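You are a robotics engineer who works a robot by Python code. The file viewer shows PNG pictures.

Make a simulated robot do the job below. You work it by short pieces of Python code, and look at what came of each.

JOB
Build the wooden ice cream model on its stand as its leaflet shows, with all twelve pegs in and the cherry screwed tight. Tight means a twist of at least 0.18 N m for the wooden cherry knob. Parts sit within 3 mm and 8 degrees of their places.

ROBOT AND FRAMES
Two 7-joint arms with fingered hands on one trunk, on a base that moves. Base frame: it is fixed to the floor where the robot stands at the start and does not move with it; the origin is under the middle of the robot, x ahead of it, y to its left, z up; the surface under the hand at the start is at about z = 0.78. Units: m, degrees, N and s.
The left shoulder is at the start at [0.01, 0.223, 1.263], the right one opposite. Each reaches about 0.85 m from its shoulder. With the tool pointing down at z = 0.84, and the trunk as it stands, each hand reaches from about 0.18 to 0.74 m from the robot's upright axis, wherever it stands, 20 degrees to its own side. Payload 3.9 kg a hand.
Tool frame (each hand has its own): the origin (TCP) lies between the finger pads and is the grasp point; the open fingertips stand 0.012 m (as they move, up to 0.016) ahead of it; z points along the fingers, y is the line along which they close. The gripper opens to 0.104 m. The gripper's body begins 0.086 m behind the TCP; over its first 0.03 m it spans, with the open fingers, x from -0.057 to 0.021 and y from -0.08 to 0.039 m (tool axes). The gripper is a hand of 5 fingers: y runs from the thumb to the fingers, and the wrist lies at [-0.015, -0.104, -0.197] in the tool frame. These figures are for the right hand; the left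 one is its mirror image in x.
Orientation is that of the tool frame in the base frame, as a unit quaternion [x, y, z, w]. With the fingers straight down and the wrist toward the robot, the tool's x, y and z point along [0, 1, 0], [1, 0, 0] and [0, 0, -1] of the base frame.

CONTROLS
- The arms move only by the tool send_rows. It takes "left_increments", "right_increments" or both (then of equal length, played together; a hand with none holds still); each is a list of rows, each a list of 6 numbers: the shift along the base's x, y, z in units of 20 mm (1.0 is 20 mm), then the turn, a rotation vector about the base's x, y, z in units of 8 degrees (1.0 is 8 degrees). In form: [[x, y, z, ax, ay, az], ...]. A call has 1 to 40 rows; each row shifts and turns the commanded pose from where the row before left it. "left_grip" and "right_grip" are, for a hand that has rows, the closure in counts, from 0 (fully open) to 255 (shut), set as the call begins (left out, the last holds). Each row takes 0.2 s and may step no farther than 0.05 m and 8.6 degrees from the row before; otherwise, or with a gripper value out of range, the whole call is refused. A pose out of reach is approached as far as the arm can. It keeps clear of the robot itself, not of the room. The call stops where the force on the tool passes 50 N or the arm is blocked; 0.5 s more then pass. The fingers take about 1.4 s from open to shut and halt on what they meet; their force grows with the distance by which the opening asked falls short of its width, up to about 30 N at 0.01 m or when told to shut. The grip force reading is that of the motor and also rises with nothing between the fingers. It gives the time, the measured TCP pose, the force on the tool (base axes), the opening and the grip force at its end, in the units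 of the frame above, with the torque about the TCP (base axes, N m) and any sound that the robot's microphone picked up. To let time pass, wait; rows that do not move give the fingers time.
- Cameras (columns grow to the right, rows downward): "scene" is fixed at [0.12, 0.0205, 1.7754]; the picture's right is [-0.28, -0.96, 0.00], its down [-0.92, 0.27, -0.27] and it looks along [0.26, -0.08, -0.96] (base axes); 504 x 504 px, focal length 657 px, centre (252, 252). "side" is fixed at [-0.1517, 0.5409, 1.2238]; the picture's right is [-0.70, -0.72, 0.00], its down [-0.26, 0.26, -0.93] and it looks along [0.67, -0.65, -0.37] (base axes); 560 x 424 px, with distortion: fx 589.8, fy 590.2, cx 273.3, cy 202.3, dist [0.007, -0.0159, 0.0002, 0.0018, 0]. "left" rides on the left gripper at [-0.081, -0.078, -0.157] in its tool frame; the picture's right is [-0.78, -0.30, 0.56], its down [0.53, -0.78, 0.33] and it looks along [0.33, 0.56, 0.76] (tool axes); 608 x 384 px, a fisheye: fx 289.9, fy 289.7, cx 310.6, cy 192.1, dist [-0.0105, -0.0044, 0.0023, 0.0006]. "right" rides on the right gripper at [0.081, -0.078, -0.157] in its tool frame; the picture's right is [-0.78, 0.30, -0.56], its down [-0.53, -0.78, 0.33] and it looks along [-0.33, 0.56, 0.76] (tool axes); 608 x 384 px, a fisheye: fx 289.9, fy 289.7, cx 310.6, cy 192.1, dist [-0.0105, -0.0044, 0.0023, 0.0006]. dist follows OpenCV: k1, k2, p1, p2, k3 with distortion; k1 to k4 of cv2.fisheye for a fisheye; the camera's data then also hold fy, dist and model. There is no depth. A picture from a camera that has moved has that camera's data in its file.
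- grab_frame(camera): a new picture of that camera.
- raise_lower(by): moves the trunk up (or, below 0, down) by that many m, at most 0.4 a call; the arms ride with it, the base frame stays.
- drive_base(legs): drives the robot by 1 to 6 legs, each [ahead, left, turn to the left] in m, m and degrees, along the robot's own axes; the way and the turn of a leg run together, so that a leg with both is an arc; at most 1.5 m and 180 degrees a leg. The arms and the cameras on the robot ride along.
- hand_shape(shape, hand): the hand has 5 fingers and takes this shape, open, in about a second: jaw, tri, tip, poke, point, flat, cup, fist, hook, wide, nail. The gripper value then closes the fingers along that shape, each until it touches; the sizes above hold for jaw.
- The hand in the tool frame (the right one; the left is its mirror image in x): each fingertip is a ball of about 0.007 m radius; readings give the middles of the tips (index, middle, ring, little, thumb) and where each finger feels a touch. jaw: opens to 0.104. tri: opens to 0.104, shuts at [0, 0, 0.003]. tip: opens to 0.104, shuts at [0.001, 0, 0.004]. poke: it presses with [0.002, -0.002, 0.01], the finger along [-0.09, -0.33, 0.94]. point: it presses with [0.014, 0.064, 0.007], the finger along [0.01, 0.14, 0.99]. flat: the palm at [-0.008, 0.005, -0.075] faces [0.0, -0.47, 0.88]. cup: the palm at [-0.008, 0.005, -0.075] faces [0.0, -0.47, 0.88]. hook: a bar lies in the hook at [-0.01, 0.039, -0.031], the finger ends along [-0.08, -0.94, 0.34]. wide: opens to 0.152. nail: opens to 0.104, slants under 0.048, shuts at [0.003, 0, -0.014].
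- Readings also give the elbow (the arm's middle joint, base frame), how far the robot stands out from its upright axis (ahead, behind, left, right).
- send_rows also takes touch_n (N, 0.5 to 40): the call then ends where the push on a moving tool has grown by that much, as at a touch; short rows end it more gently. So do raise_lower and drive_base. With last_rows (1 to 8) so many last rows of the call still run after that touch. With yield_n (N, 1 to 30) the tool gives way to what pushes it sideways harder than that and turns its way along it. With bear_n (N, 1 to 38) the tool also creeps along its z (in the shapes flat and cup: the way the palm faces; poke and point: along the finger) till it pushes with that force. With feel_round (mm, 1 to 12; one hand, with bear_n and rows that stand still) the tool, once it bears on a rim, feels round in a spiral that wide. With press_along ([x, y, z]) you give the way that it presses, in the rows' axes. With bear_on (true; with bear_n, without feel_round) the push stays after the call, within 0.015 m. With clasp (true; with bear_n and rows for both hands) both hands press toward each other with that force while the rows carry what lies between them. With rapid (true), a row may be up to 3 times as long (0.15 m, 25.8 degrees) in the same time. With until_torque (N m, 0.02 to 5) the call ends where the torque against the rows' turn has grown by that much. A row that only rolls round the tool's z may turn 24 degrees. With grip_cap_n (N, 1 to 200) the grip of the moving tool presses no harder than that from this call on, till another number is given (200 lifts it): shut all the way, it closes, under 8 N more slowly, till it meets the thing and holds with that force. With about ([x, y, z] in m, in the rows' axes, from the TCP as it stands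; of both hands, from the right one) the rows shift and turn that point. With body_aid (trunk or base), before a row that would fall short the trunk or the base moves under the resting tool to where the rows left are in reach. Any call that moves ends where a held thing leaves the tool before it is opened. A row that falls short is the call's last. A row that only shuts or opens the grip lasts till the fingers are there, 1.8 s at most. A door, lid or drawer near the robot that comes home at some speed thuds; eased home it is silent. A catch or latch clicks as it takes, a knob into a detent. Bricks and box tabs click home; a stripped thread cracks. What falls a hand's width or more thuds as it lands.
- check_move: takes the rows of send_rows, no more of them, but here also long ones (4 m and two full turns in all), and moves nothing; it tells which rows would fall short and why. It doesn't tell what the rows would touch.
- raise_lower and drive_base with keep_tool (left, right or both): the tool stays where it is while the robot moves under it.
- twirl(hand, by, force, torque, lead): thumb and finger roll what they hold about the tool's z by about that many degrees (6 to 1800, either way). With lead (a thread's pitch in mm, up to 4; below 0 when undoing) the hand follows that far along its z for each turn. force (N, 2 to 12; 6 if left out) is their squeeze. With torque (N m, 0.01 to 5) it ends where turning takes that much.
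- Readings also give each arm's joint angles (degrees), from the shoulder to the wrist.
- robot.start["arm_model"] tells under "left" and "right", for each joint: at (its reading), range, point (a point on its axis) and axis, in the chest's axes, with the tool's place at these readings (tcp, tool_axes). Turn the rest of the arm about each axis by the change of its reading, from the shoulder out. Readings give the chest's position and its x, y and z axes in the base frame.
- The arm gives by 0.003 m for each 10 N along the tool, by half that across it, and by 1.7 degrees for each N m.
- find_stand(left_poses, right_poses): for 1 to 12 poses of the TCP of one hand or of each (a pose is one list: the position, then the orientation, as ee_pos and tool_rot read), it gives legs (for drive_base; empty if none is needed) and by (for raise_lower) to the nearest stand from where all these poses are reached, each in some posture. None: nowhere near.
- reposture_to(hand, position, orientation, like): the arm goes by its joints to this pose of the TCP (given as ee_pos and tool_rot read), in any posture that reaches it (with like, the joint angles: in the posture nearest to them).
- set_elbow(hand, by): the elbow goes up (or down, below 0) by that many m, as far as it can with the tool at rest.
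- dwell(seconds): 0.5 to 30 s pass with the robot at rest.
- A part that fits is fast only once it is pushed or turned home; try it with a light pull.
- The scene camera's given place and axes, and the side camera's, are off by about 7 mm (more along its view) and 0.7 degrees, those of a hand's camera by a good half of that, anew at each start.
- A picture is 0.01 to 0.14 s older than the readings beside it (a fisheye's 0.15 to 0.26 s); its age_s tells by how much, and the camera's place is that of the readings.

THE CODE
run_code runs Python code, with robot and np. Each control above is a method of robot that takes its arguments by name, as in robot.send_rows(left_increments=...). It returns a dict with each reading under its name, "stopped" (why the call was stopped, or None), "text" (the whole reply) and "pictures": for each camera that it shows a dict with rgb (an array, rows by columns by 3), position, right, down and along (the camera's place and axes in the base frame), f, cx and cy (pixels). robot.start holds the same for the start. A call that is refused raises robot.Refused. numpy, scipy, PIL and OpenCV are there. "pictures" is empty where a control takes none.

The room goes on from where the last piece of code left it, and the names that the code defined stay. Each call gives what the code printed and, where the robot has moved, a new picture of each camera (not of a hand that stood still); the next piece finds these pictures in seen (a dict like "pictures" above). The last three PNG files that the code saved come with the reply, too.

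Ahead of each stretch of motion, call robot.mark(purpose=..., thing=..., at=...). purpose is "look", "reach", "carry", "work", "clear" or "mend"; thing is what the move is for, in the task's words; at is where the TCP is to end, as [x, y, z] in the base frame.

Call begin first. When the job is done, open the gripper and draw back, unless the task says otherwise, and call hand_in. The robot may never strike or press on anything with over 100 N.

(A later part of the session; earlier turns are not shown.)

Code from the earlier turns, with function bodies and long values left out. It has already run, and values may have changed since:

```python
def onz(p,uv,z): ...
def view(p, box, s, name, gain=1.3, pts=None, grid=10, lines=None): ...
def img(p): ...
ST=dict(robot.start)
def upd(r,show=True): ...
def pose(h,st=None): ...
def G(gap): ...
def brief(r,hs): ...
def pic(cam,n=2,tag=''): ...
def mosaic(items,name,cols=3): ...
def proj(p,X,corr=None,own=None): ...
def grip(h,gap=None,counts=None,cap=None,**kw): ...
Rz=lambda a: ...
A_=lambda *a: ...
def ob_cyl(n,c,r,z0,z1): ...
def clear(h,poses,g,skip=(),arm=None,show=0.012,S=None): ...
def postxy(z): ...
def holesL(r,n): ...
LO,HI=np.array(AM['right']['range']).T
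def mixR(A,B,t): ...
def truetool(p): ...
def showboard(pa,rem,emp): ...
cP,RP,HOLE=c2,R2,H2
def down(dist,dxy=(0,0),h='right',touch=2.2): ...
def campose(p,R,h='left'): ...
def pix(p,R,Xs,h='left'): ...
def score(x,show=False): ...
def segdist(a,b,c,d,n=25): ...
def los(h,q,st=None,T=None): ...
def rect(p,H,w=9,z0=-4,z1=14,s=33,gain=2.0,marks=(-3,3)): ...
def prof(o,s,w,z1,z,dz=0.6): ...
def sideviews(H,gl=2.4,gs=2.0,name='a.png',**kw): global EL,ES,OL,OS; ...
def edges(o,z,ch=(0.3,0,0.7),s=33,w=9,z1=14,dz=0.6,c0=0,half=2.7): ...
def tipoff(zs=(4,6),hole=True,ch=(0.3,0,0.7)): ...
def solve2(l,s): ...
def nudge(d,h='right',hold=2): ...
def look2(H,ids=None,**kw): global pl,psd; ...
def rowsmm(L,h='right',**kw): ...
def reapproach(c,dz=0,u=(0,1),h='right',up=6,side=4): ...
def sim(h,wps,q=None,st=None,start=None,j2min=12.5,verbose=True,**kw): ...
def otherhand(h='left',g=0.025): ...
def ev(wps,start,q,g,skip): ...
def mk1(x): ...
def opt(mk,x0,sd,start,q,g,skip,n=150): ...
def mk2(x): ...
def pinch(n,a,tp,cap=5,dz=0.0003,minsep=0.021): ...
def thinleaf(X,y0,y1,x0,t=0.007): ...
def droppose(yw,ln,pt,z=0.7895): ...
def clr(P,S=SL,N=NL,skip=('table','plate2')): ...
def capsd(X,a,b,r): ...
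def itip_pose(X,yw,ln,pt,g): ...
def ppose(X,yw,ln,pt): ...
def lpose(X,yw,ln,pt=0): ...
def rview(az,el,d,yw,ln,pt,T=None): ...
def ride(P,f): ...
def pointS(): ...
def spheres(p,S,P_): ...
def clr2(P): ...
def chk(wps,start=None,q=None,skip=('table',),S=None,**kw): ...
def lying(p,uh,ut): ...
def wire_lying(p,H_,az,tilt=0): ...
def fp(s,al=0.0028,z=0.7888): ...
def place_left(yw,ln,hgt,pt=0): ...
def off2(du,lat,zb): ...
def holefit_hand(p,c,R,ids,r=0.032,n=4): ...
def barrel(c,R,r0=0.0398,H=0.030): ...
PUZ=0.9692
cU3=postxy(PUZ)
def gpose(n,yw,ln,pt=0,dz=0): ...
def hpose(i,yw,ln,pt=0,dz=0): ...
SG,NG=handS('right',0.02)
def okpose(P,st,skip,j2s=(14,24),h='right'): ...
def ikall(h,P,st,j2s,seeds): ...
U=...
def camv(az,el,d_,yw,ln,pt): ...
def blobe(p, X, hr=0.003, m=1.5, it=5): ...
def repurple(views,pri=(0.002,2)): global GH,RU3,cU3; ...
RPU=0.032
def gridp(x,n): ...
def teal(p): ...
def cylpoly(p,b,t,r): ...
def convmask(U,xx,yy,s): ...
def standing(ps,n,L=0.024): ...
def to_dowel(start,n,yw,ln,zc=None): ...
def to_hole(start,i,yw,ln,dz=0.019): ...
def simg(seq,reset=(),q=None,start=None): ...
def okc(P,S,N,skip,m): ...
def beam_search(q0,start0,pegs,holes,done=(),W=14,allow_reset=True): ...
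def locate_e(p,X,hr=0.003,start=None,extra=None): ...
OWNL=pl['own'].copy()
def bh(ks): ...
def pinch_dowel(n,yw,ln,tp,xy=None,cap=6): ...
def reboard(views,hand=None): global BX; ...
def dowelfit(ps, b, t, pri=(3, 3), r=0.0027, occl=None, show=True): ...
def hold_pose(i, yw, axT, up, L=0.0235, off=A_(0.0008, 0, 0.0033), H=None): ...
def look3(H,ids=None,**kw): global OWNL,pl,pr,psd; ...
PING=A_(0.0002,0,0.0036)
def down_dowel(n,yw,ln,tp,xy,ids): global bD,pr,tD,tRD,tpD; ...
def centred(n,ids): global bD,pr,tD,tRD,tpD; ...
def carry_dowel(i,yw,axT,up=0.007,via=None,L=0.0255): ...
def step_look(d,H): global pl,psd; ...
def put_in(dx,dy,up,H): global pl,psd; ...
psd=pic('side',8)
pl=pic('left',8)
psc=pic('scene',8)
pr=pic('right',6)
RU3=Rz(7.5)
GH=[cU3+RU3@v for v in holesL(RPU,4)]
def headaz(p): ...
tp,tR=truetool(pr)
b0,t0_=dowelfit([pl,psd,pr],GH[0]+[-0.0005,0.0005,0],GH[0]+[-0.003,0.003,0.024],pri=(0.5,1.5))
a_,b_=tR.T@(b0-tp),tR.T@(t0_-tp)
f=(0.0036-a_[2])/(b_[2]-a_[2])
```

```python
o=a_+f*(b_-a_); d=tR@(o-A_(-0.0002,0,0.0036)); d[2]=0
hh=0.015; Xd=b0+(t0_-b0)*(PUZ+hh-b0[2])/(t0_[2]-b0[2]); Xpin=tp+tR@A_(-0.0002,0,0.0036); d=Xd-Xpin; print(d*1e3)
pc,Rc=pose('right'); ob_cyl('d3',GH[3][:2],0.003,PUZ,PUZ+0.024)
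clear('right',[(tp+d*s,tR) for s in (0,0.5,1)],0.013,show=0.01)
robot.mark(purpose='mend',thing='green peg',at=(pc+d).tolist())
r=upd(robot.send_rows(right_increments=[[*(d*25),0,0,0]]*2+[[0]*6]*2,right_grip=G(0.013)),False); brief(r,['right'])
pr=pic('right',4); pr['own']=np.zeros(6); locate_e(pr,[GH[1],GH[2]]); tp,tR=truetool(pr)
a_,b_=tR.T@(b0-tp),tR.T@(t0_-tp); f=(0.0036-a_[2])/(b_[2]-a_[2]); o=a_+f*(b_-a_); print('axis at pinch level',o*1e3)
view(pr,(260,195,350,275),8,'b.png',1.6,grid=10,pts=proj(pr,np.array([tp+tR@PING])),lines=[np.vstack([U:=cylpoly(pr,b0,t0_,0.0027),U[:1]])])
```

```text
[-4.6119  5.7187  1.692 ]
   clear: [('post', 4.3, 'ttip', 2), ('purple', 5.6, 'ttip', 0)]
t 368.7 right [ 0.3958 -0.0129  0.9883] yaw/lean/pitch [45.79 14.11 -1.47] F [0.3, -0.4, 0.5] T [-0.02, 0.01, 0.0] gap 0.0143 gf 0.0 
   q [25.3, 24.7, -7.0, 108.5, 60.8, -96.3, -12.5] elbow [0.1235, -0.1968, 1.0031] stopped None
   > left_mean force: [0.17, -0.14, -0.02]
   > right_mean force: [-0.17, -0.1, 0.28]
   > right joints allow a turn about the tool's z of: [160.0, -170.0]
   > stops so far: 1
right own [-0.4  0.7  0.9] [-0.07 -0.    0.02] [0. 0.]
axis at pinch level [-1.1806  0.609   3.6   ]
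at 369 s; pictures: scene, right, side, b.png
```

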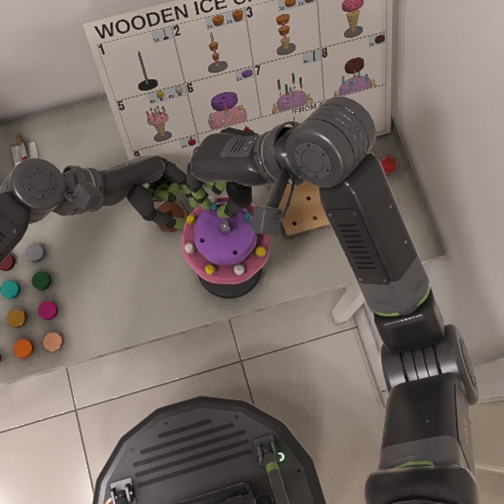

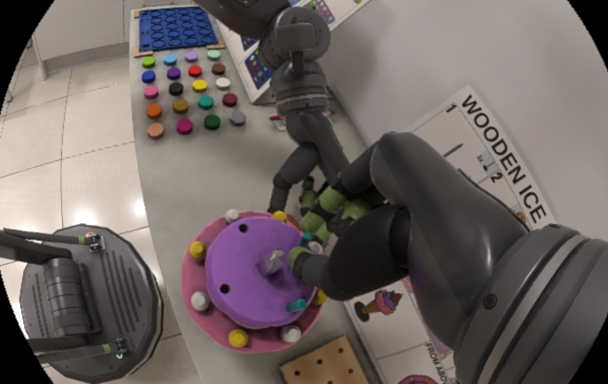

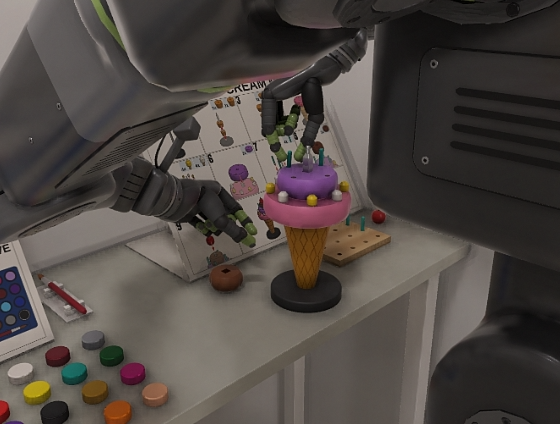

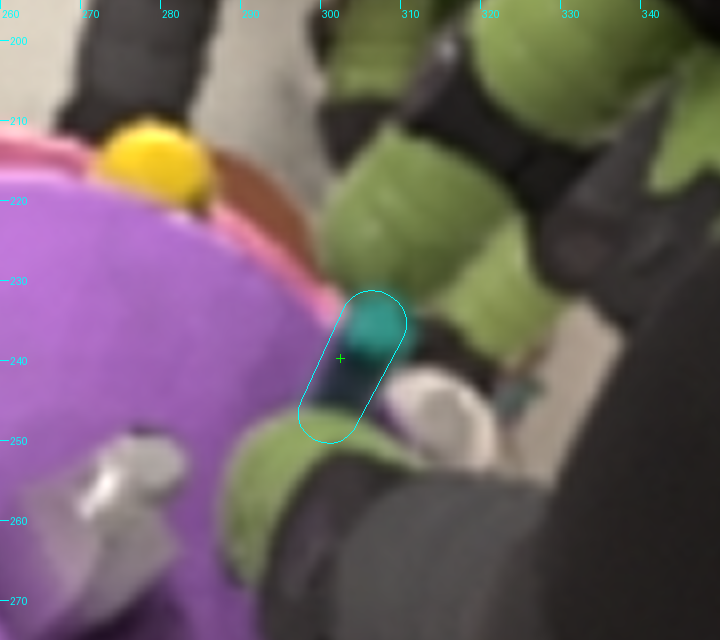

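```python
r=grip('right',gap=0.003,cap=3)
psd=pic('side',3); pl=pic('left',3); pl['own']=OWNL
sideviews(GH[0],gl=1.9,gs=1.6,w=10,z0=-4,z1=28,s=24)
```

```text
t 370.0 right [ 0.396  -0.0129  0.9883] yaw/lean/pitch [45.79 14.11 -1.47] F [0.4, 0.1, -0.2] T [-0.01, 0.0, 0.0] gap 0.0047 gf 2.7 
   q [25.4, 24.7, -7.0, 108.5, 60.8, -96.3, -12.5] elbow [0.1235, -0.1968, 1.0031] stopped None
   > left_mean force: [-0.01, 0.03, 0.02]
   > right_mean force: [-0.22, 0.43, 0.23]
   > right joints allow a turn about the tool's z of: [160.0, -170.0]
   > stops so far: 1
   tips [[0.002, 0.0052, 0.0027], [-0.0101, -0.0041, -0.0521], [-0.0249, -0.007, -0.0594], [-0.0362, -0.0084, -0.066], [-0.0005, -0.0069, 0.0024]]
left e [-0.98  0.19  0.  ] side e [-0.71 -0.7   0.  ]
at 370 s; pictures: scene, right, side, a.png
```

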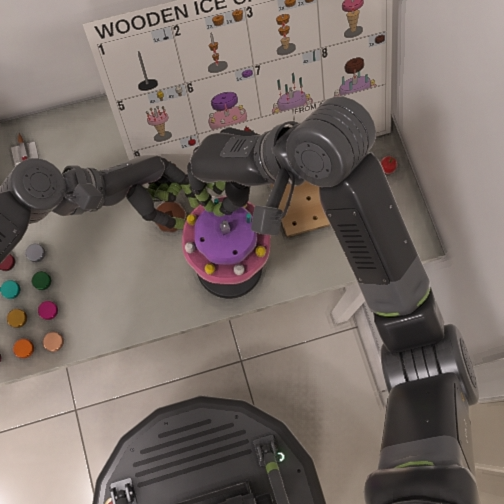

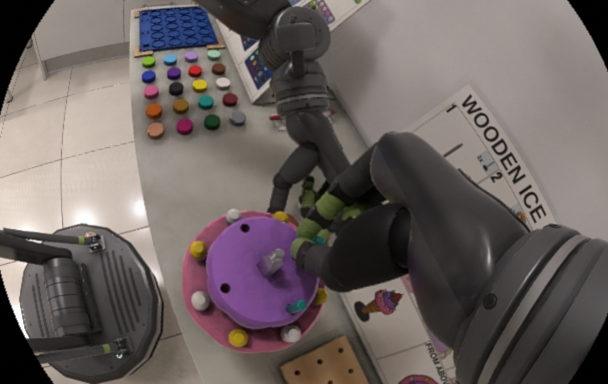

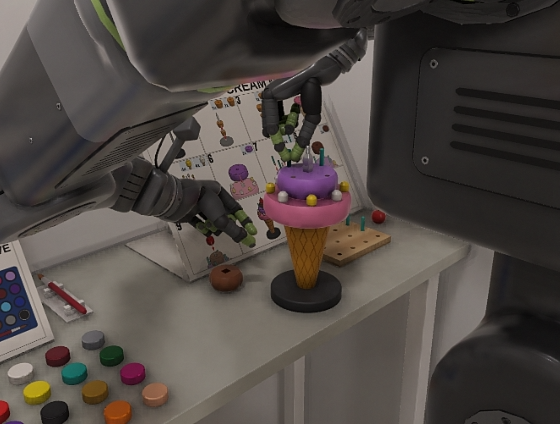

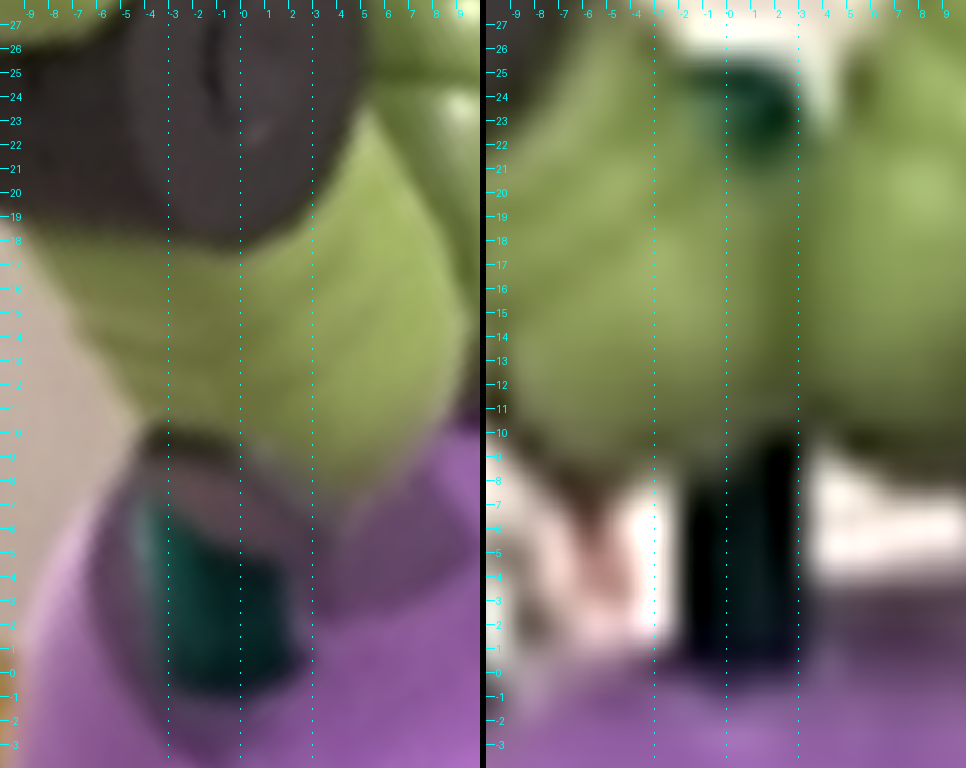

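```python
pr=pic('right',8); psd=pic('side',8); pl=pic('left',8); pl['own']=OWNL; psc=pic('scene',8)
repurple([(psc,[1,2]),(psd,[1,2]),(pl,[1,2])],pri=(0.0006,1.5))
pr['own']=np.zeros(6); locate_e(pr,[GH[1],GH[2]]); tp,tR=truetool(pr)
view(pr,(270,195,360,275),8,'b.png',1.8,grid=10,pts=proj(pr,np.array([GH[0],GH[0]+[0,0,0.0235]])))
sideviews(GH[0],gl=2.2,gs=1.8,w=10,z0=-4,z1=28,s=24)
```

```text
c [ 0.368  -0.0194  0.9693] yaw,tiltY,tiltX [ 6.92 -0.05  0.09] sd [0.11 0.14 0.42 0.67 0.86 0.19] own [0. 0. 0. 0. 0. 0.] err [[0.4, 0.2], [0.0, 0.2], [0.1, 0.1]]
right own [-0.5  0.7  0.6] [-0.07 -0.01  0.02] [0. 0.]
left e [-0.98  0.19  0.  ] side e [-0.71 -0.7   0.  ]
at 370 s; pictures: b.png, a.png
```

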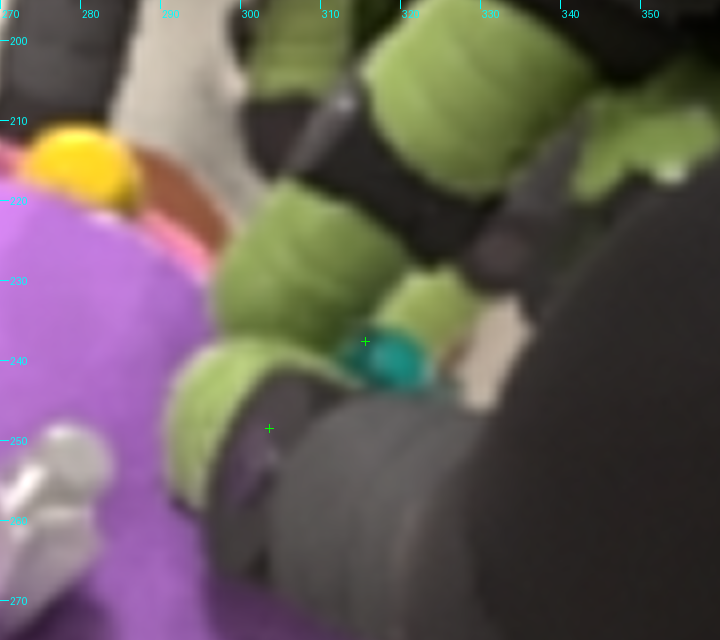

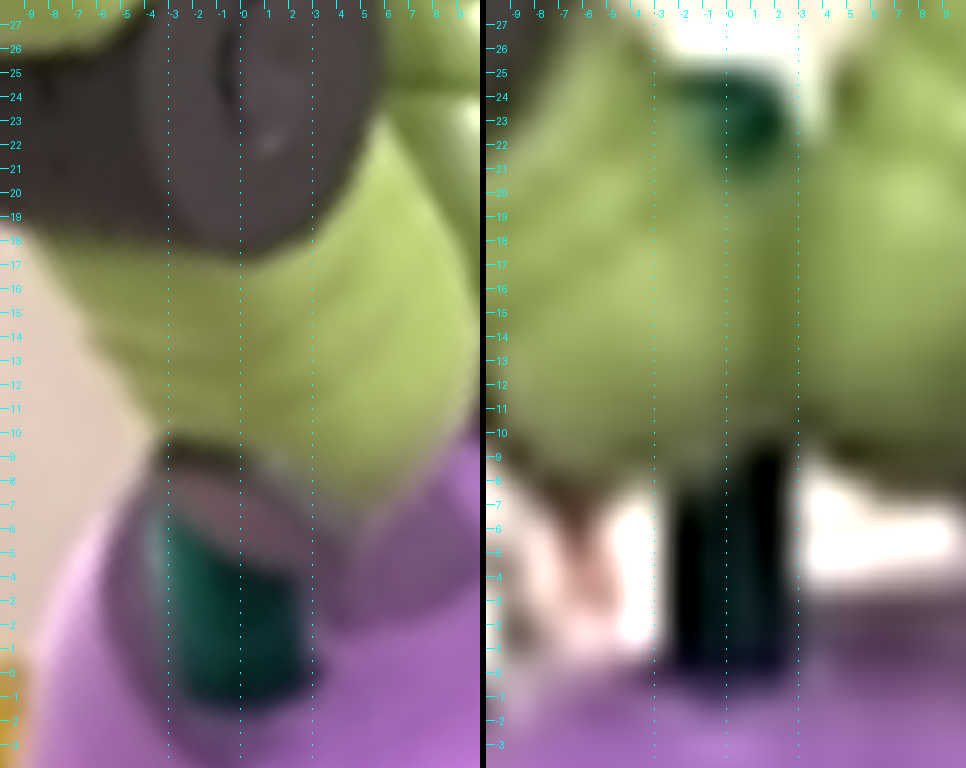

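```python
r=grip('right',gap=0.014)
pr=pic('right',8); psd=pic('side',8); pl=pic('left',8); pl['own']=OWNL
pr['own']=np.zeros(6); locate_e(pr,[GH[1],GH[2]]); tp,tR=truetool(pr)
view(pr,(270,195,360,275),8,'b.png',1.8,grid=10,pts=proj(pr,np.array([GH[0],GH[0]+[0,0,0.0235]])))
sideviews(GH[0],gl=2.2,gs=1.8,w=10,z0=-4,z1=28,s=24)
```

```text
t 371.3 right [ 0.396  -0.0129  0.9882] yaw/lean/pitch [45.79 14.11 -1.47] F [-0.1, -0.1, -1.0] T [-0.01, 0.03, 0.01] gap 0.0139 gf 0.0 
   q [25.4, 24.7, -7.1, 108.5, 60.8, -96.3, -12.5] elbow [0.1235, -0.1968, 1.0031] stopped None
   > left_mean force: [0.32, 0.09, 0.2]
   > right_mean force: [-0.05, -0.01, 0.0]
   > right joints allow a turn about the tool's z of: [160.0, -170.0]
   > stops so far: 1
   tips [[0.0012, 0.0139, 0.0035], [-0.0083, -0.0035, -0.0468], [-0.0248, -0.007, -0.0557], [-0.0372, -0.0077, -0.0627], [-0.0001, -0.0152, 0.0027]]
right own [-0.2  1.   0.3] [-0.01 -0.11 -0.18] [0.1 0.1]
left e [-0.98  0.19  0.  ] side e [-0.71 -0.7   0.  ]
at 371 s; pictures: scene, right, side, b.png, a.png
```

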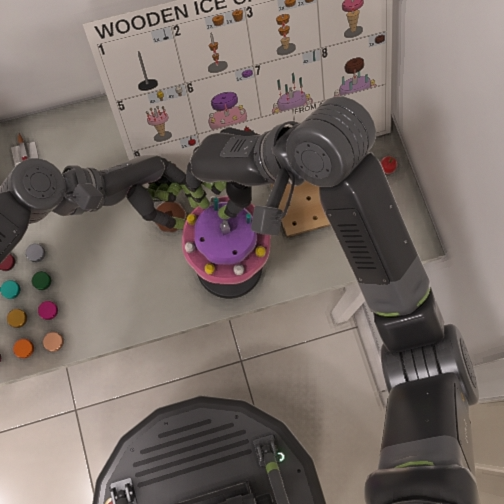

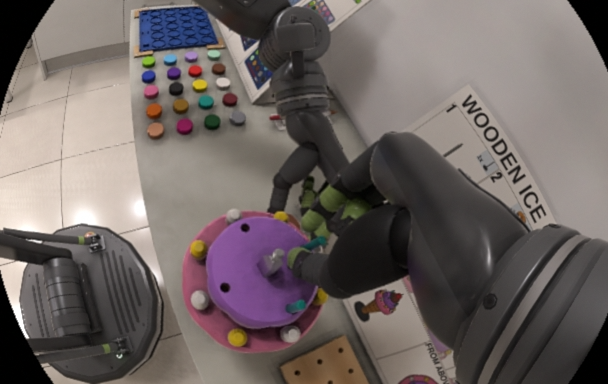

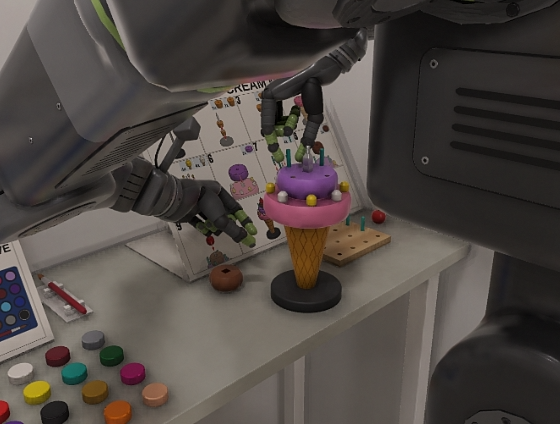

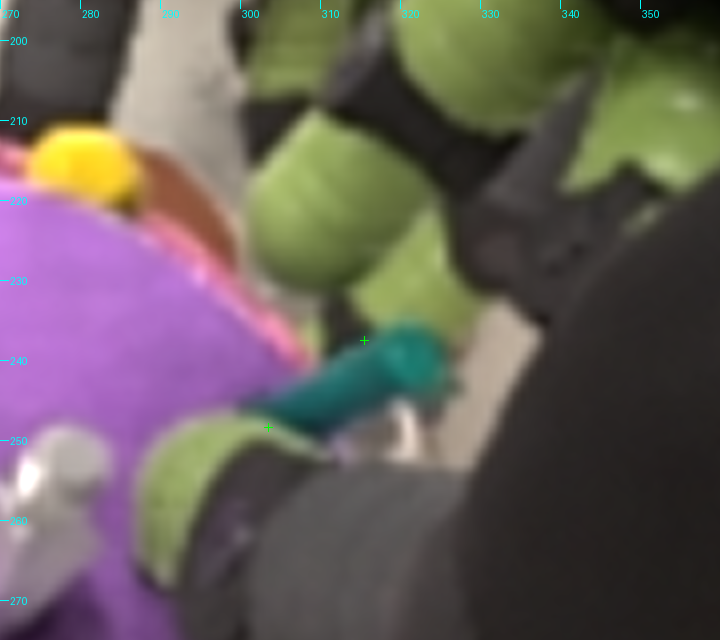

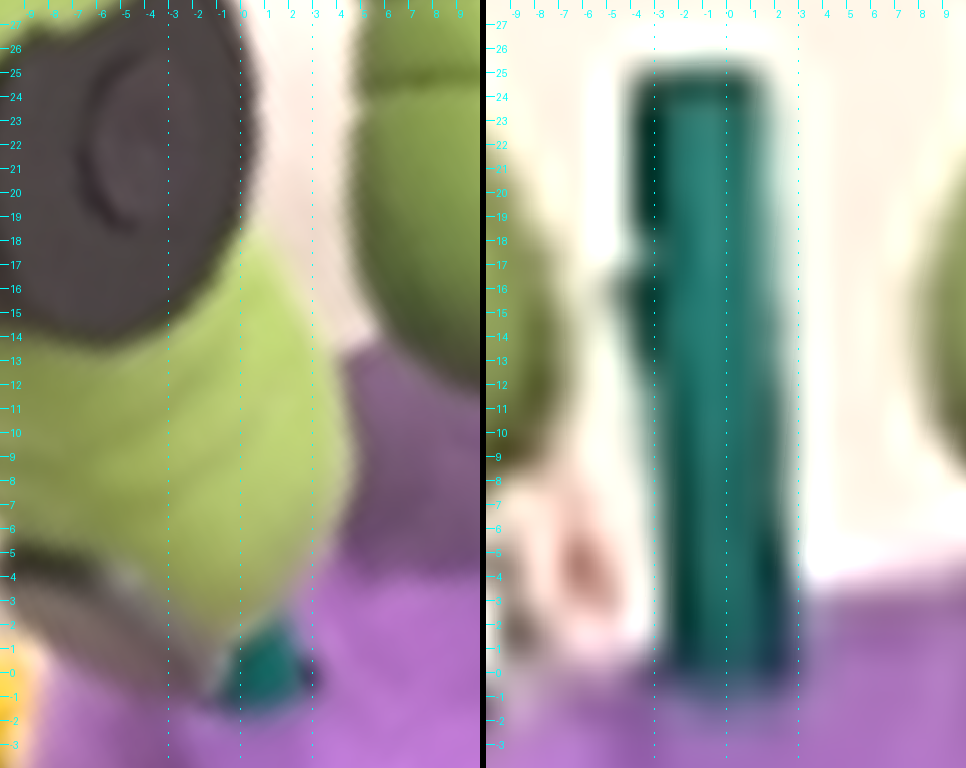

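```python
Xup=GH[0]+[0,0,(tp+tR@PING)[2]-PUZ]; o=tR.T@(Xup-tp); print('upright axis in tool',o*1e3,'height',Xup[2]-PUZ)
ex=tR[:,0].copy(); ex[2]=0; ex/=np.linalg.norm(ex); ey=np.cross([0,0,-1],ex)*1; ey=np.cross(ex,[0,0,1]); print(ex,ey,tR[:,1])
rel_=Xup-(tp+tR@A_(0,-0.0006,0.0033)); x0_,y0_=rel_@ex,rel_@ey; print(x0_*1e3,y0_*1e3)
fin=ex*(x0_-0.0092)+ey*y0_; sta=fin-ex*0.007+ey*0.0005
clear('right',[(tp+sta*s,tR) for s in (0,0.5,1)],0.014,show=0.012)
pc,Rc=pose('right'); robot.mark(purpose='mend',thing='green peg',at=(pc+fin).tolist())
rowsmm([sta*1e3*s for s in (0.3,0.4,0.3)],'right')
r=grip('right',gap=0.003)
pr=pic('right',6); pr['own']=np.zeros(6); locate_e(pr,[GH[1],GH[2]]); tp,tR=truetool(pr); T=np.array(ST['right_fingertips'])
rel_=Xup-(tp+tR@((T[0]+T[4])/2)); print('upright axis from the notch centre',rel_@ex*1e3,rel_@ey*1e3)
psd=pic('side',6); pl=pic('left',6); pl['own']=OWNL
view(pr,(250,195,340,275),8,'b.png',1.8,grid=10,pts=proj(pr,np.array([GH[0],GH[0]+[0,0,0.0235]])))
sideviews(GH[0],gl=2.0,gs=1.8,w=12,z0=-4,z1=28,s=22)
```

```text
upright axis in tool [-5.5988  1.3058  2.0775] height 0.015163673516611853
[-0.7248  0.6889  0.    ] [ 0.6889  0.7248 -0.    ] [0.6934 0.7201 0.0254]
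-5.739648564600083 1.8730551805339744
   clear: [('post', 2.8, 'ttip', 0), ('purple', 7.3, 'ttip', 0), ('d3', 11.7, 'thumb', 0)]
t 372.4 [0.4141, -0.0266, 0.9894] [27.7, 25.4, -6.7, 103.7, 61.8, -95.9, -15.4] F [-0.4, 0.1, -0.5] None gf 0.0 None
t 373.5 right [ 0.4142 -0.0264  0.9893] yaw/lean/pitch [45.79 14.11 -1.47] F [0.3, 0.9, -0.1] T [0.02, -0.01, 0.0] gap 0.0056 gf 3.1 
   q [27.7, 25.4, -6.8, 103.7, 61.7, -95.9, -15.4] elbow [0.1329, -0.2002, 1.0091] stopped None
   > left_mean force: [0.14, -0.08, -0.22]
   > right_mean force: [-0.03, -0.19, -0.02]
   > right joints allow a turn about the tool's z of: [70.0, -160.0]
   > stops so far: 1
   tips [[0.0017, 0.005, 0.0029], [-0.0073, -0.0035, -0.0498], [-0.0251, -0.0067, -0.0578], [-0.0362, -0.0085, -0.0642], [-0.0001, -0.0081, 0.0012]]
right own [-0.6  1.1 -0.8] [-0.   -0.14 -0.17] [0.1 0.1]
upright axis from the notch centre 16.68992698146082 0.7451526007939782
left e [-0.98  0.19  0.  ] side e [-0.71 -0.7   0.  ]
at 373 s; pictures: scene, right, side, b.png, a.png
```

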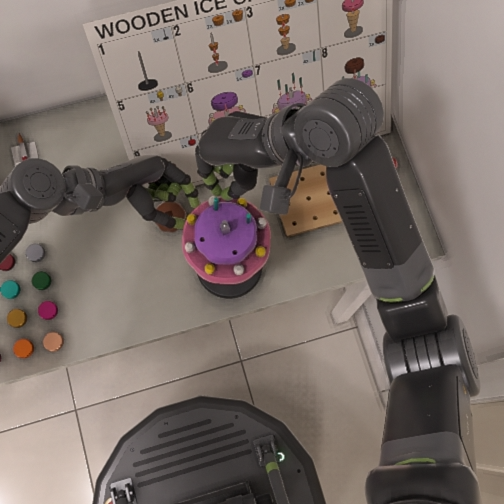

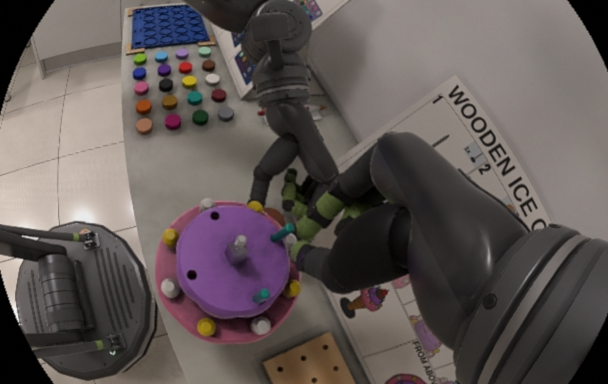

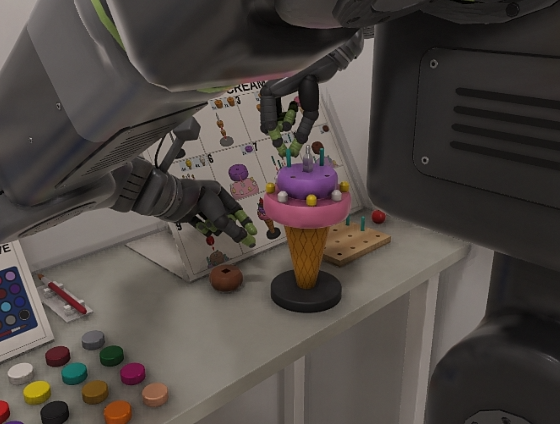

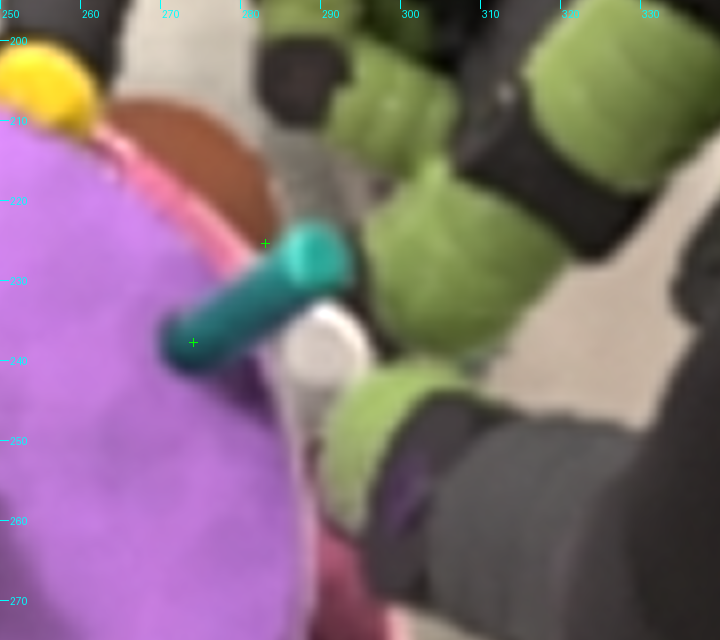

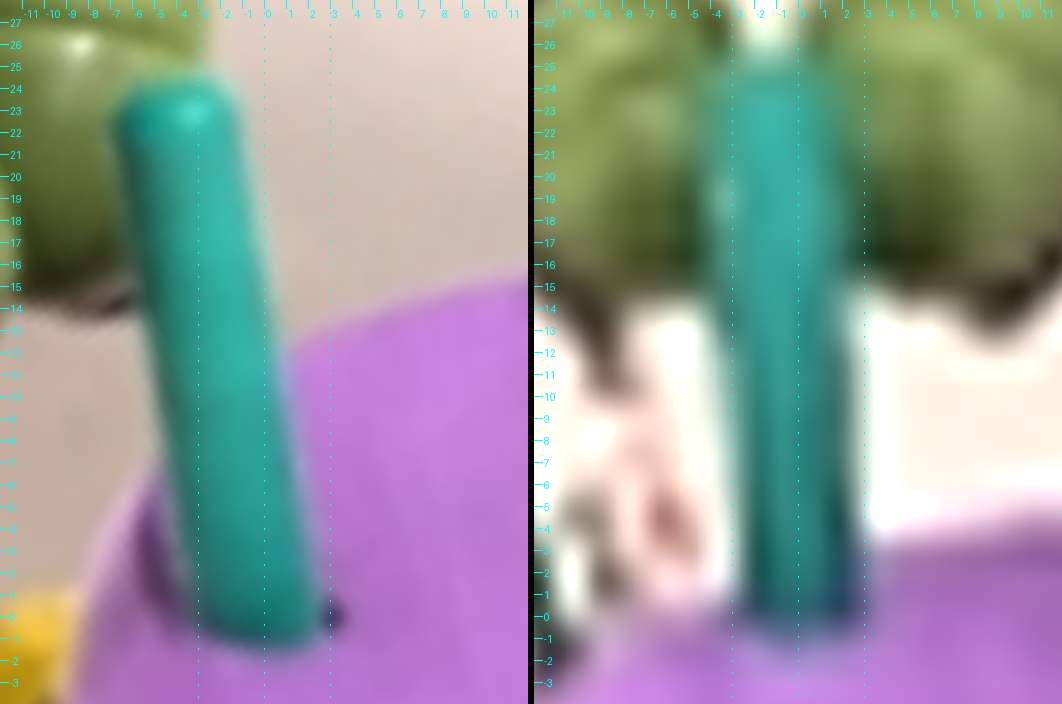

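```python
rowsmm([ex*s+ey*(0.9 if k==0 else 0)+[0,0,-0.5*(k==0)] for k,s in enumerate((3.0,1.8,1.1,0.9,0.8))]+[[0,0,0]]*2,'right'); print(ST.get('right_touch'))
pr=pic('right',6); pr['own']=np.zeros(6); locate_e(pr,[GH[1],GH[2]]); tp,tR=truetool(pr); T=np.array(ST['right_fingertips'])
rel_=Xup-(tp+tR@((T[0]+T[4])/2)); print('upright axis from the notch centre',rel_@ex*1e3,rel_@ey*1e3)
psd=pic('side',6); pl=pic('left',6); pl['own']=OWNL
view(pr,(250,195,340,275),8,'b.png',1.8,grid=10,pts=proj(pr,np.array([GH[0],GH[0]+[0,0,0.0235]])))
sideviews(GH[0],gl=2.0,gs=1.8,w=12,z0=-4,z1=28,s=22)
```

```text
t 375.4 [0.4096, -0.0206, 0.9884] [27.2, 25.0, -7.2, 104.9, 61.3, -95.8, -14.4] F [0.0, -0.6, 0.1] [-0.11, 0.35, -0.27] gf 0.0 None
[[0.0072, 0.0017, 0.005], None, None, None, [0.0068, -0.0024, 0.0038]]
right own [-1.1  2.1  0.3] [-0.1  -0.16 -0.18] [0.1 0.1]
upright axis from the notch centre 9.643322909627761 -1.9790787778705028
left e [-0.98  0.19  0.  ] side e [-0.71 -0.7   0.  ]
at 375 s; pictures: scene, right, side, b.png, a.png
```

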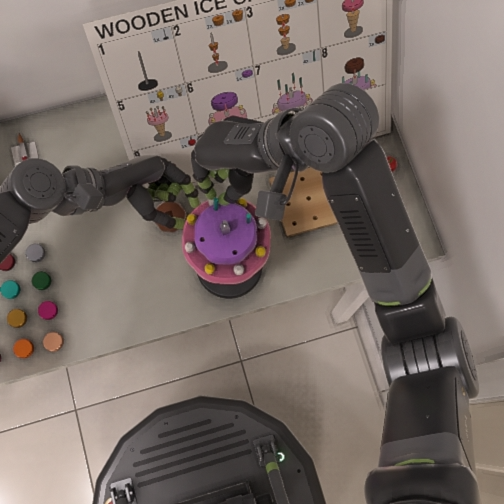

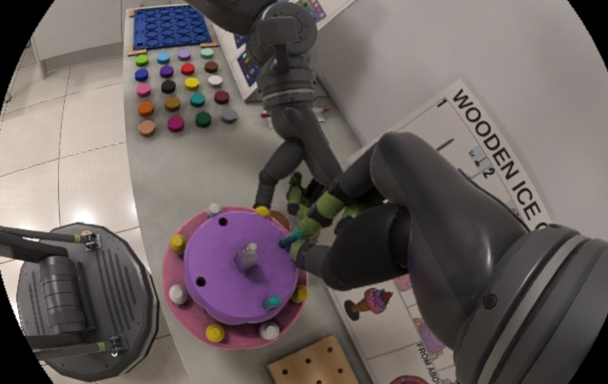

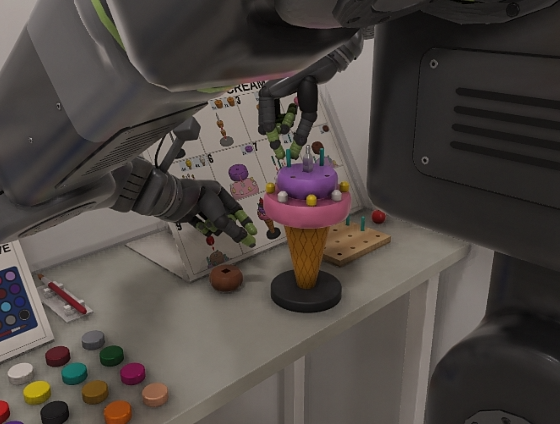

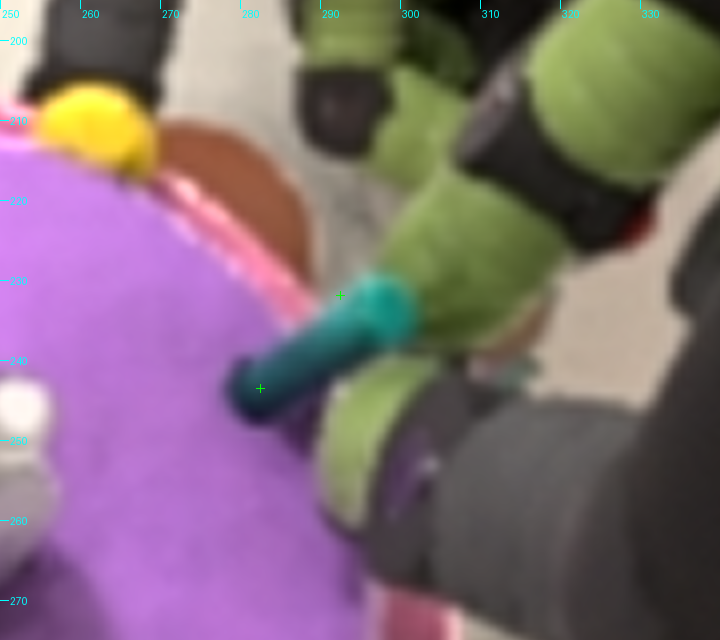

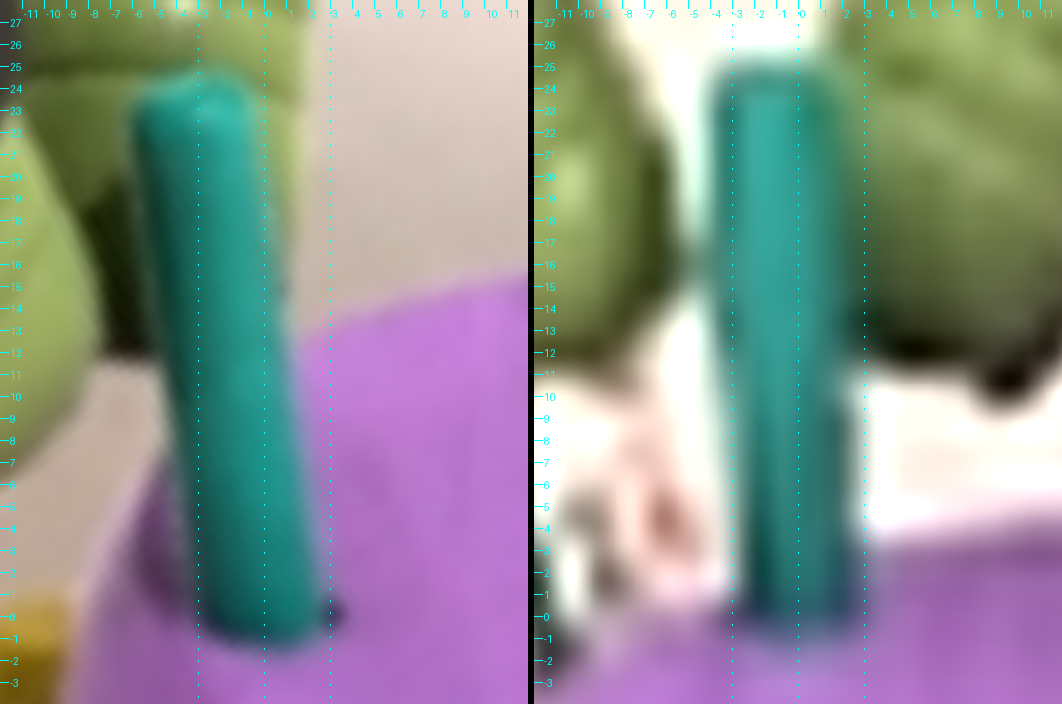

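```python
rowsmm([ex*s-ey*0.35 for s in (0.8,0.8,0.7)]+[[0,0,0]]*2,'right')
pr=pic('right',6); pr['own']=np.zeros(6); locate_e(pr,[GH[1],GH[2]]); tp,tR=truetool(pr); T=np.array(ST['right_fingertips'])
rel_=Xup-(tp+tR@((T[0]+T[4])/2)); print('upright axis from the notch centre',rel_@ex*1e3,rel_@ey*1e3,T[0],T[4])
psd=pic('side',6); pl=pic('left',6); pl['own']=OWNL
sideviews(GH[0],gl=2.0,gs=1.8,w=12,z0=-4,z1=28,s=22)
```

```text
t 376.4 [0.4066, -0.021, 0.9873] [26.9, 25.1, -7.1, 105.3, 61.3, -95.8, -14.3] F [0.3, -0.1, -1.3] [-0.09, 0.29, -0.15] gf 0.0 None
right own [-0.7  1.3 -0.8] [-0.01 -0.16 -0.2 ] [0.1 0.1]
upright axis from the notch centre 8.095997996957841 -1.0476436483256764 [0.0008 0.0079 0.0037] [-0.0002 -0.0085  0.0038]
left e [-0.98  0.19  0.  ] side e [-0.71 -0.7   0.  ]
at 376 s; pictures: scene, side, a.png
```

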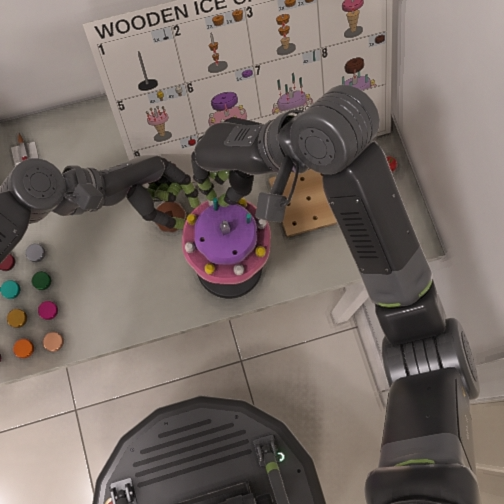

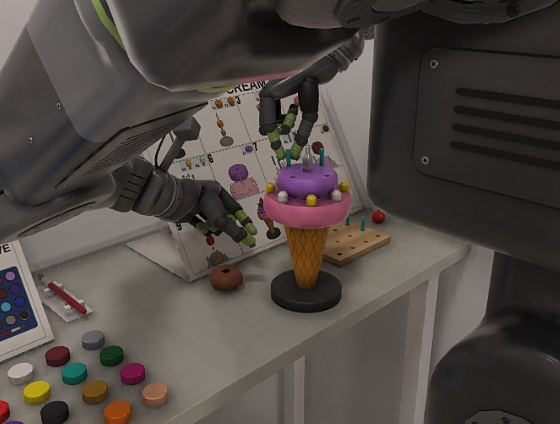

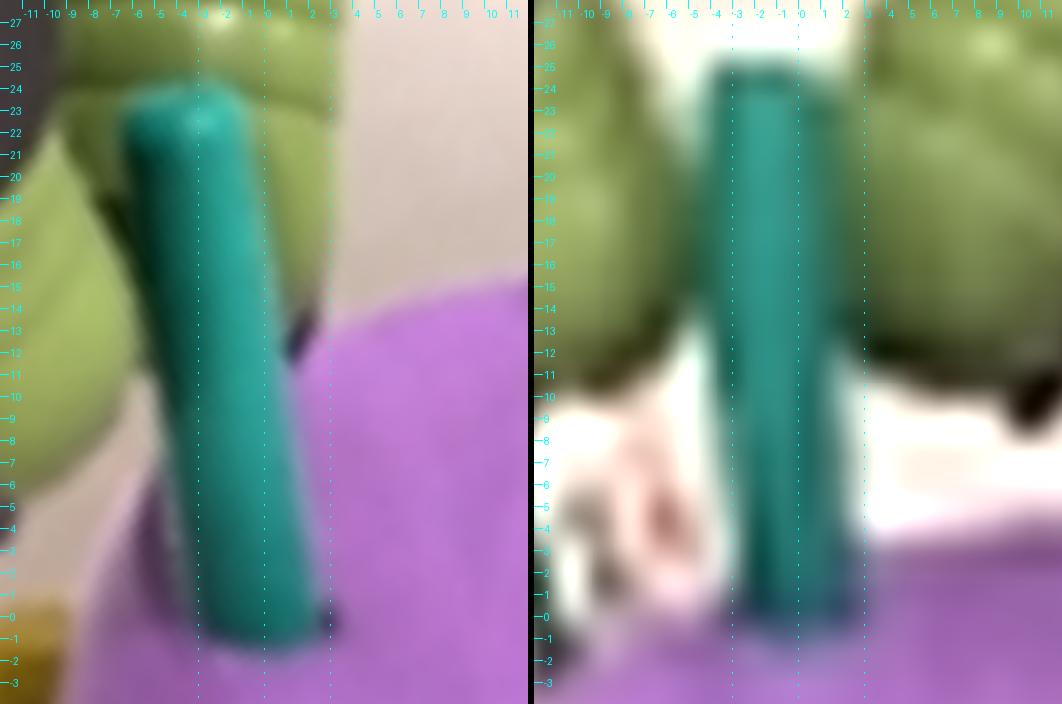

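```python
rowsmm([ex*s-ey*0.1 for s in (0.9,0.9,0.9)]+[[0,0,0]]*2,'right')
pr=pic('right',6); pr['own']=np.zeros(6); locate_e(pr,[GH[1],GH[2]]); tp,tR=truetool(pr); T=np.array(ST['right_fingertips'])
rel_=Xup-(tp+tR@((T[0]+T[4])/2)); print('upright axis from the notch centre',rel_@ex*1e3,rel_@ey*1e3,T[0],T[4])
psd=pic('side',6); pl=pic('left',6); pl['own']=OWNL
sideviews(GH[0],gl=2.0,gs=1.8,w=12,z0=-4,z1=28,s=22)
```

```text
t 377.5 [0.4044, -0.0179, 0.9878] [26.6, 25.0, -7.2, 106.1, 61.2, -95.9, -13.7] F [-0.3, -0.3, 0.1] [-0.05, 0.19, -0.16] gf 0.1 None
right own [-0.6  0.4  0.2] [ 0.04 -0.13 -0.15] [0.1 0.1]
upright axis from the notch centre 5.052663857251495 -0.8968061416447886 [0.0008 0.0079 0.0037] [-0.0002 -0.0085  0.0038]
left e [-0.98  0.19  0.  ] side e [-0.71 -0.7   0.  ]
at 378 s; pictures: scene, side, a.png
```

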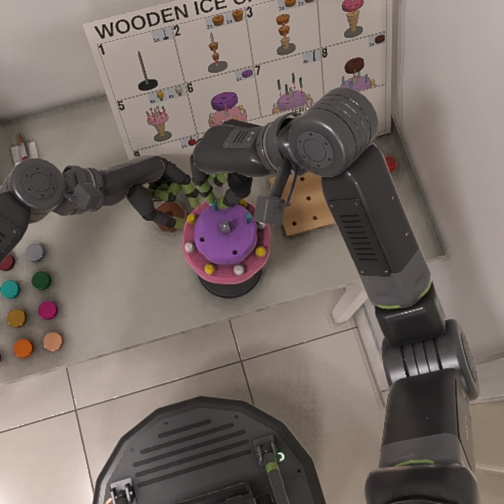

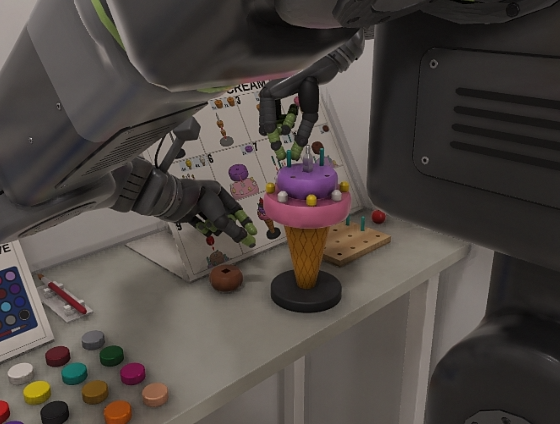

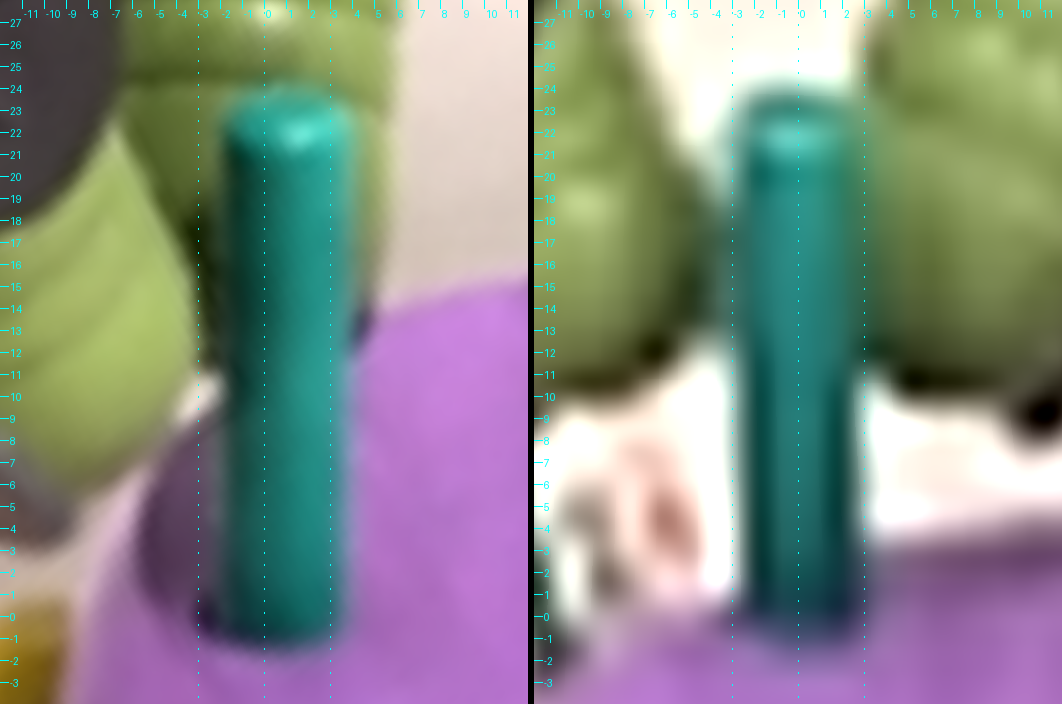

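```python
ob_cyl('d0',GH[0][:2],0.003,PUZ,PUZ+0.024); ob_cyl('d3',GH[3][:2],0.003,PUZ,PUZ+0.024)
pc,Rc=pose('right'); q0=np.array(ST['right_joint angles'],float)
def leave(n,yw,ln):
    a=gpose(n,yw,ln)
    return [(pc-ex*0.012+[0,0,0.002],Rc),(A_(0.428,-0.07,0.99),mixR(Rc,a[1],0.25)),(A_(a[0][0]*0.8+0.43*0.2,a[0][1]+0.03,0.94),mixR(Rc,a[1],0.8)),(a[0]+[0,0,0.06],a[1]),(a[0]+[0,0,0.026],a[1])],a
for n,n2 in (('g4','g2'),('g2','g4')):
  for ln in (10,14,18):
    for yw in (-50,-40,-30,-20):
        w1,a=leave(n,yw,ln); c=clr(a,SG,NG,(n,'plate2','board'))
        if c[0]<0.007: continue
        q1,o1=sim('right',w1+[a],q=q0,verbose=False,v=0.02,blend=0.015); out=[]
        for i,pyw in ((1,10),(1,25),(2,35),(2,45)):
            e=hpose(i,pyw,ln); q2,o2=sim('right',to_hole(a,i,pyw,ln)+[e],q=q1,start=a,verbose=False,v=0.02,blend=0.012); Q=np.array([x[0] for x in o2])
            out.append((i,pyw,round(min(x[2] for x in o2),3),int(np.minimum(Q-LO,HI-Q).min()),int(q2[1]),round(clr(e,SG,NG,('purple',))[0]*1e3)))
        print(n,yw,ln,'c %d'%(c[0]*1e3),'edge %.3f'%min(x[2] for x in o1),'j2',int(q1[1]),[tuple(map(float,o)) for o in out])
```

```text
g4 -50 10 c 15 edge -0.286 j2 16 [(1.0, 10.0, -0.317, 13.0, 30.0, 8.0), (1.0, 25.0, -0.295, 15.0, 26.0, 15.0), (2.0, 35.0, -0.304, 14.0, 28.0, 3.0), (2.0, 45.0, -0.315, 15.0, 30.0, 6.0)]
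g4 -40 10 c 11 edge -0.291 j2 18 [(1.0, 10.0, -0.31, 13.0, 28.0, 8.0), (1.0, 25.0, -0.293, 15.0, 25.0, 15.0), (2.0, 35.0, -0.309, 15.0, 28.0, 3.0), (2.0, 45.0, -0.319, 15.0, 30.0, 6.0)]
g4 -30 10 c 7 edge -0.297 j2 20 [(1.0, 10.0, -0.304, 13.0, 27.0, 8.0), (1.0, 25.0, -0.3, 15.0, 24.0, 15.0), (2.0, 35.0, -0.312, 15.0, 28.0, 3.0), (2.0, 45.0, -0.321, 15.0, 30.0, 6.0)]
g4 -50 14 c 15 edge -0.285 j2 14 [(1.0, 10.0, -0.295, 13.0, 26.0, 7.0), (1.0, 25.0, -0.281, 15.0, 23.0, 13.0), (2.0, 35.0, -0.302, 15.0, 27.0, 2.0), (2.0, 45.0, -0.313, 15.0, 29.0, 4.0)]
g4 -40 14 c 12 edge -0.289 j2 16 [(1.0, 10.0, -0.289, 13.0, 24.0, 7.0), (1.0, 25.0, -0.288, 15.0, 22.0, 13.0), (2.0, 35.0, -0.306, 15.0, 28.0, 2.0), (2.0, 45.0, -0.316, 15.0, 29.0, 4.0)]
g4 -30 14 c 8 edge -0.295 j2 19 [(1.0, 10.0, -0.289, 13.0, 24.0, 7.0), (1.0, 25.0, -0.298, 15.0, 22.0, 13.0), (2.0, 35.0, -0.31, 15.0, 28.0, 2.0), (2.0, 45.0, -0.318, 15.0, 29.0, 4.0)]
g4 -50 18 c 15 edge -0.283 j2 12 [(1.0, 10.0, -0.271, 14.0, 21.0, 6.0), (1.0, 25.0, -0.275, 15.0, 21.0, 11.0), (2.0, 35.0, -0.301, 15.0, 27.0, 0.0), (2.0, 45.0, -0.311, 15.0, 29.0, 3.0)]
g4 -40 18 c 12 edge -0.287 j2 15 [(1.0, 10.0, -0.274, 14.0, 20.0, 6.0), (1.0, 25.0, -0.285, 15.0, 21.0, 11.0), (2.0, 35.0, -0.304, 15.0, 27.0, 0.0), (2.0, 45.0, -0.313, 15.0, 29.0, 3.0)]
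g4 -30 18 c 9 edge -0.293 j2 18 [(1.0, 10.0, -0.286, 14.0, 20.0, 6.0), (1.0, 25.0, -0.295, 15.0, 21.0, 11.0), (2.0, 35.0, -0.307, 15.0, 27.0, 0.0), (2.0, 45.0, -0.315, 15.0, 29.0, 3.0)]
g2 -50 10 c 13 edge -0.285 j2 16 [(1.0, 10.0, -0.318, 12.0, 30.0, 8.0), (1.0, 25.0, -0.296, 15.0, 26.0, 15.0), (2.0, 35.0, -0.301, 15.0, 28.0, 3.0), (2.0, 45.0, -0.311, 15.0, 29.0, 6.0)]
g2 -40 10 c 9 edge -0.289 j2 18 [(1.0, 10.0, -0.309, 12.0, 28.0, 8.0), (1.0, 25.0, -0.293, 15.0, 25.0, 15.0), (2.0, 35.0, -0.305, 15.0, 28.0, 3.0), (2.0, 45.0, -0.315, 15.0, 30.0, 6.0)]
g2 -50 14 c 12 edge -0.283 j2 14 [(1.0, 10.0, -0.295, 13.0, 26.0, 7.0), (1.0, 25.0, -0.282, 15.0, 23.0, 13.0), (2.0, 35.0, -0.299, 15.0, 27.0, 2.0), (2.0, 45.0, -0.309, 15.0, 29.0, 4.0)]
g2 -40 14 c 8 edge -0.287 j2 17 [(1.0, 10.0, -0.289, 13.0, 24.0, 7.0), (1.0, 25.0, -0.285, 15.0, 22.0, 13.0), (2.0, 35.0, -0.303, 15.0, 27.0, 2.0), (2.0, 45.0, -0.312, 15.0, 29.0, 4.0)]
g2 -50 18 c 10 edge -0.282 j2 13 [(1.0, 10.0, -0.271, 14.0, 21.0, 6.0), (1.0, 25.0, -0.272, 15.0, 21.0, 11.0), (2.0, 35.0, -0.296, 15.0, 27.0, 0.0), (2.0, 45.0, -0.306, 15.0, 29.0, 3.0)]
g2 -40 18 c 7 edge -0.286 j2 16 [(1.0, 10.0, -0.273, 14.0, 20.0, 6.0), (1.0, 25.0, -0.282, 15.0, 21.0, 11.0), (2.0, 35.0, -0.301, 15.0, 27.0, 0.0), (2.0, 45.0, -0.31, 15.0, 29.0, 3.0)]
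at 378 s; pictures: none, as the robot has not moved
```

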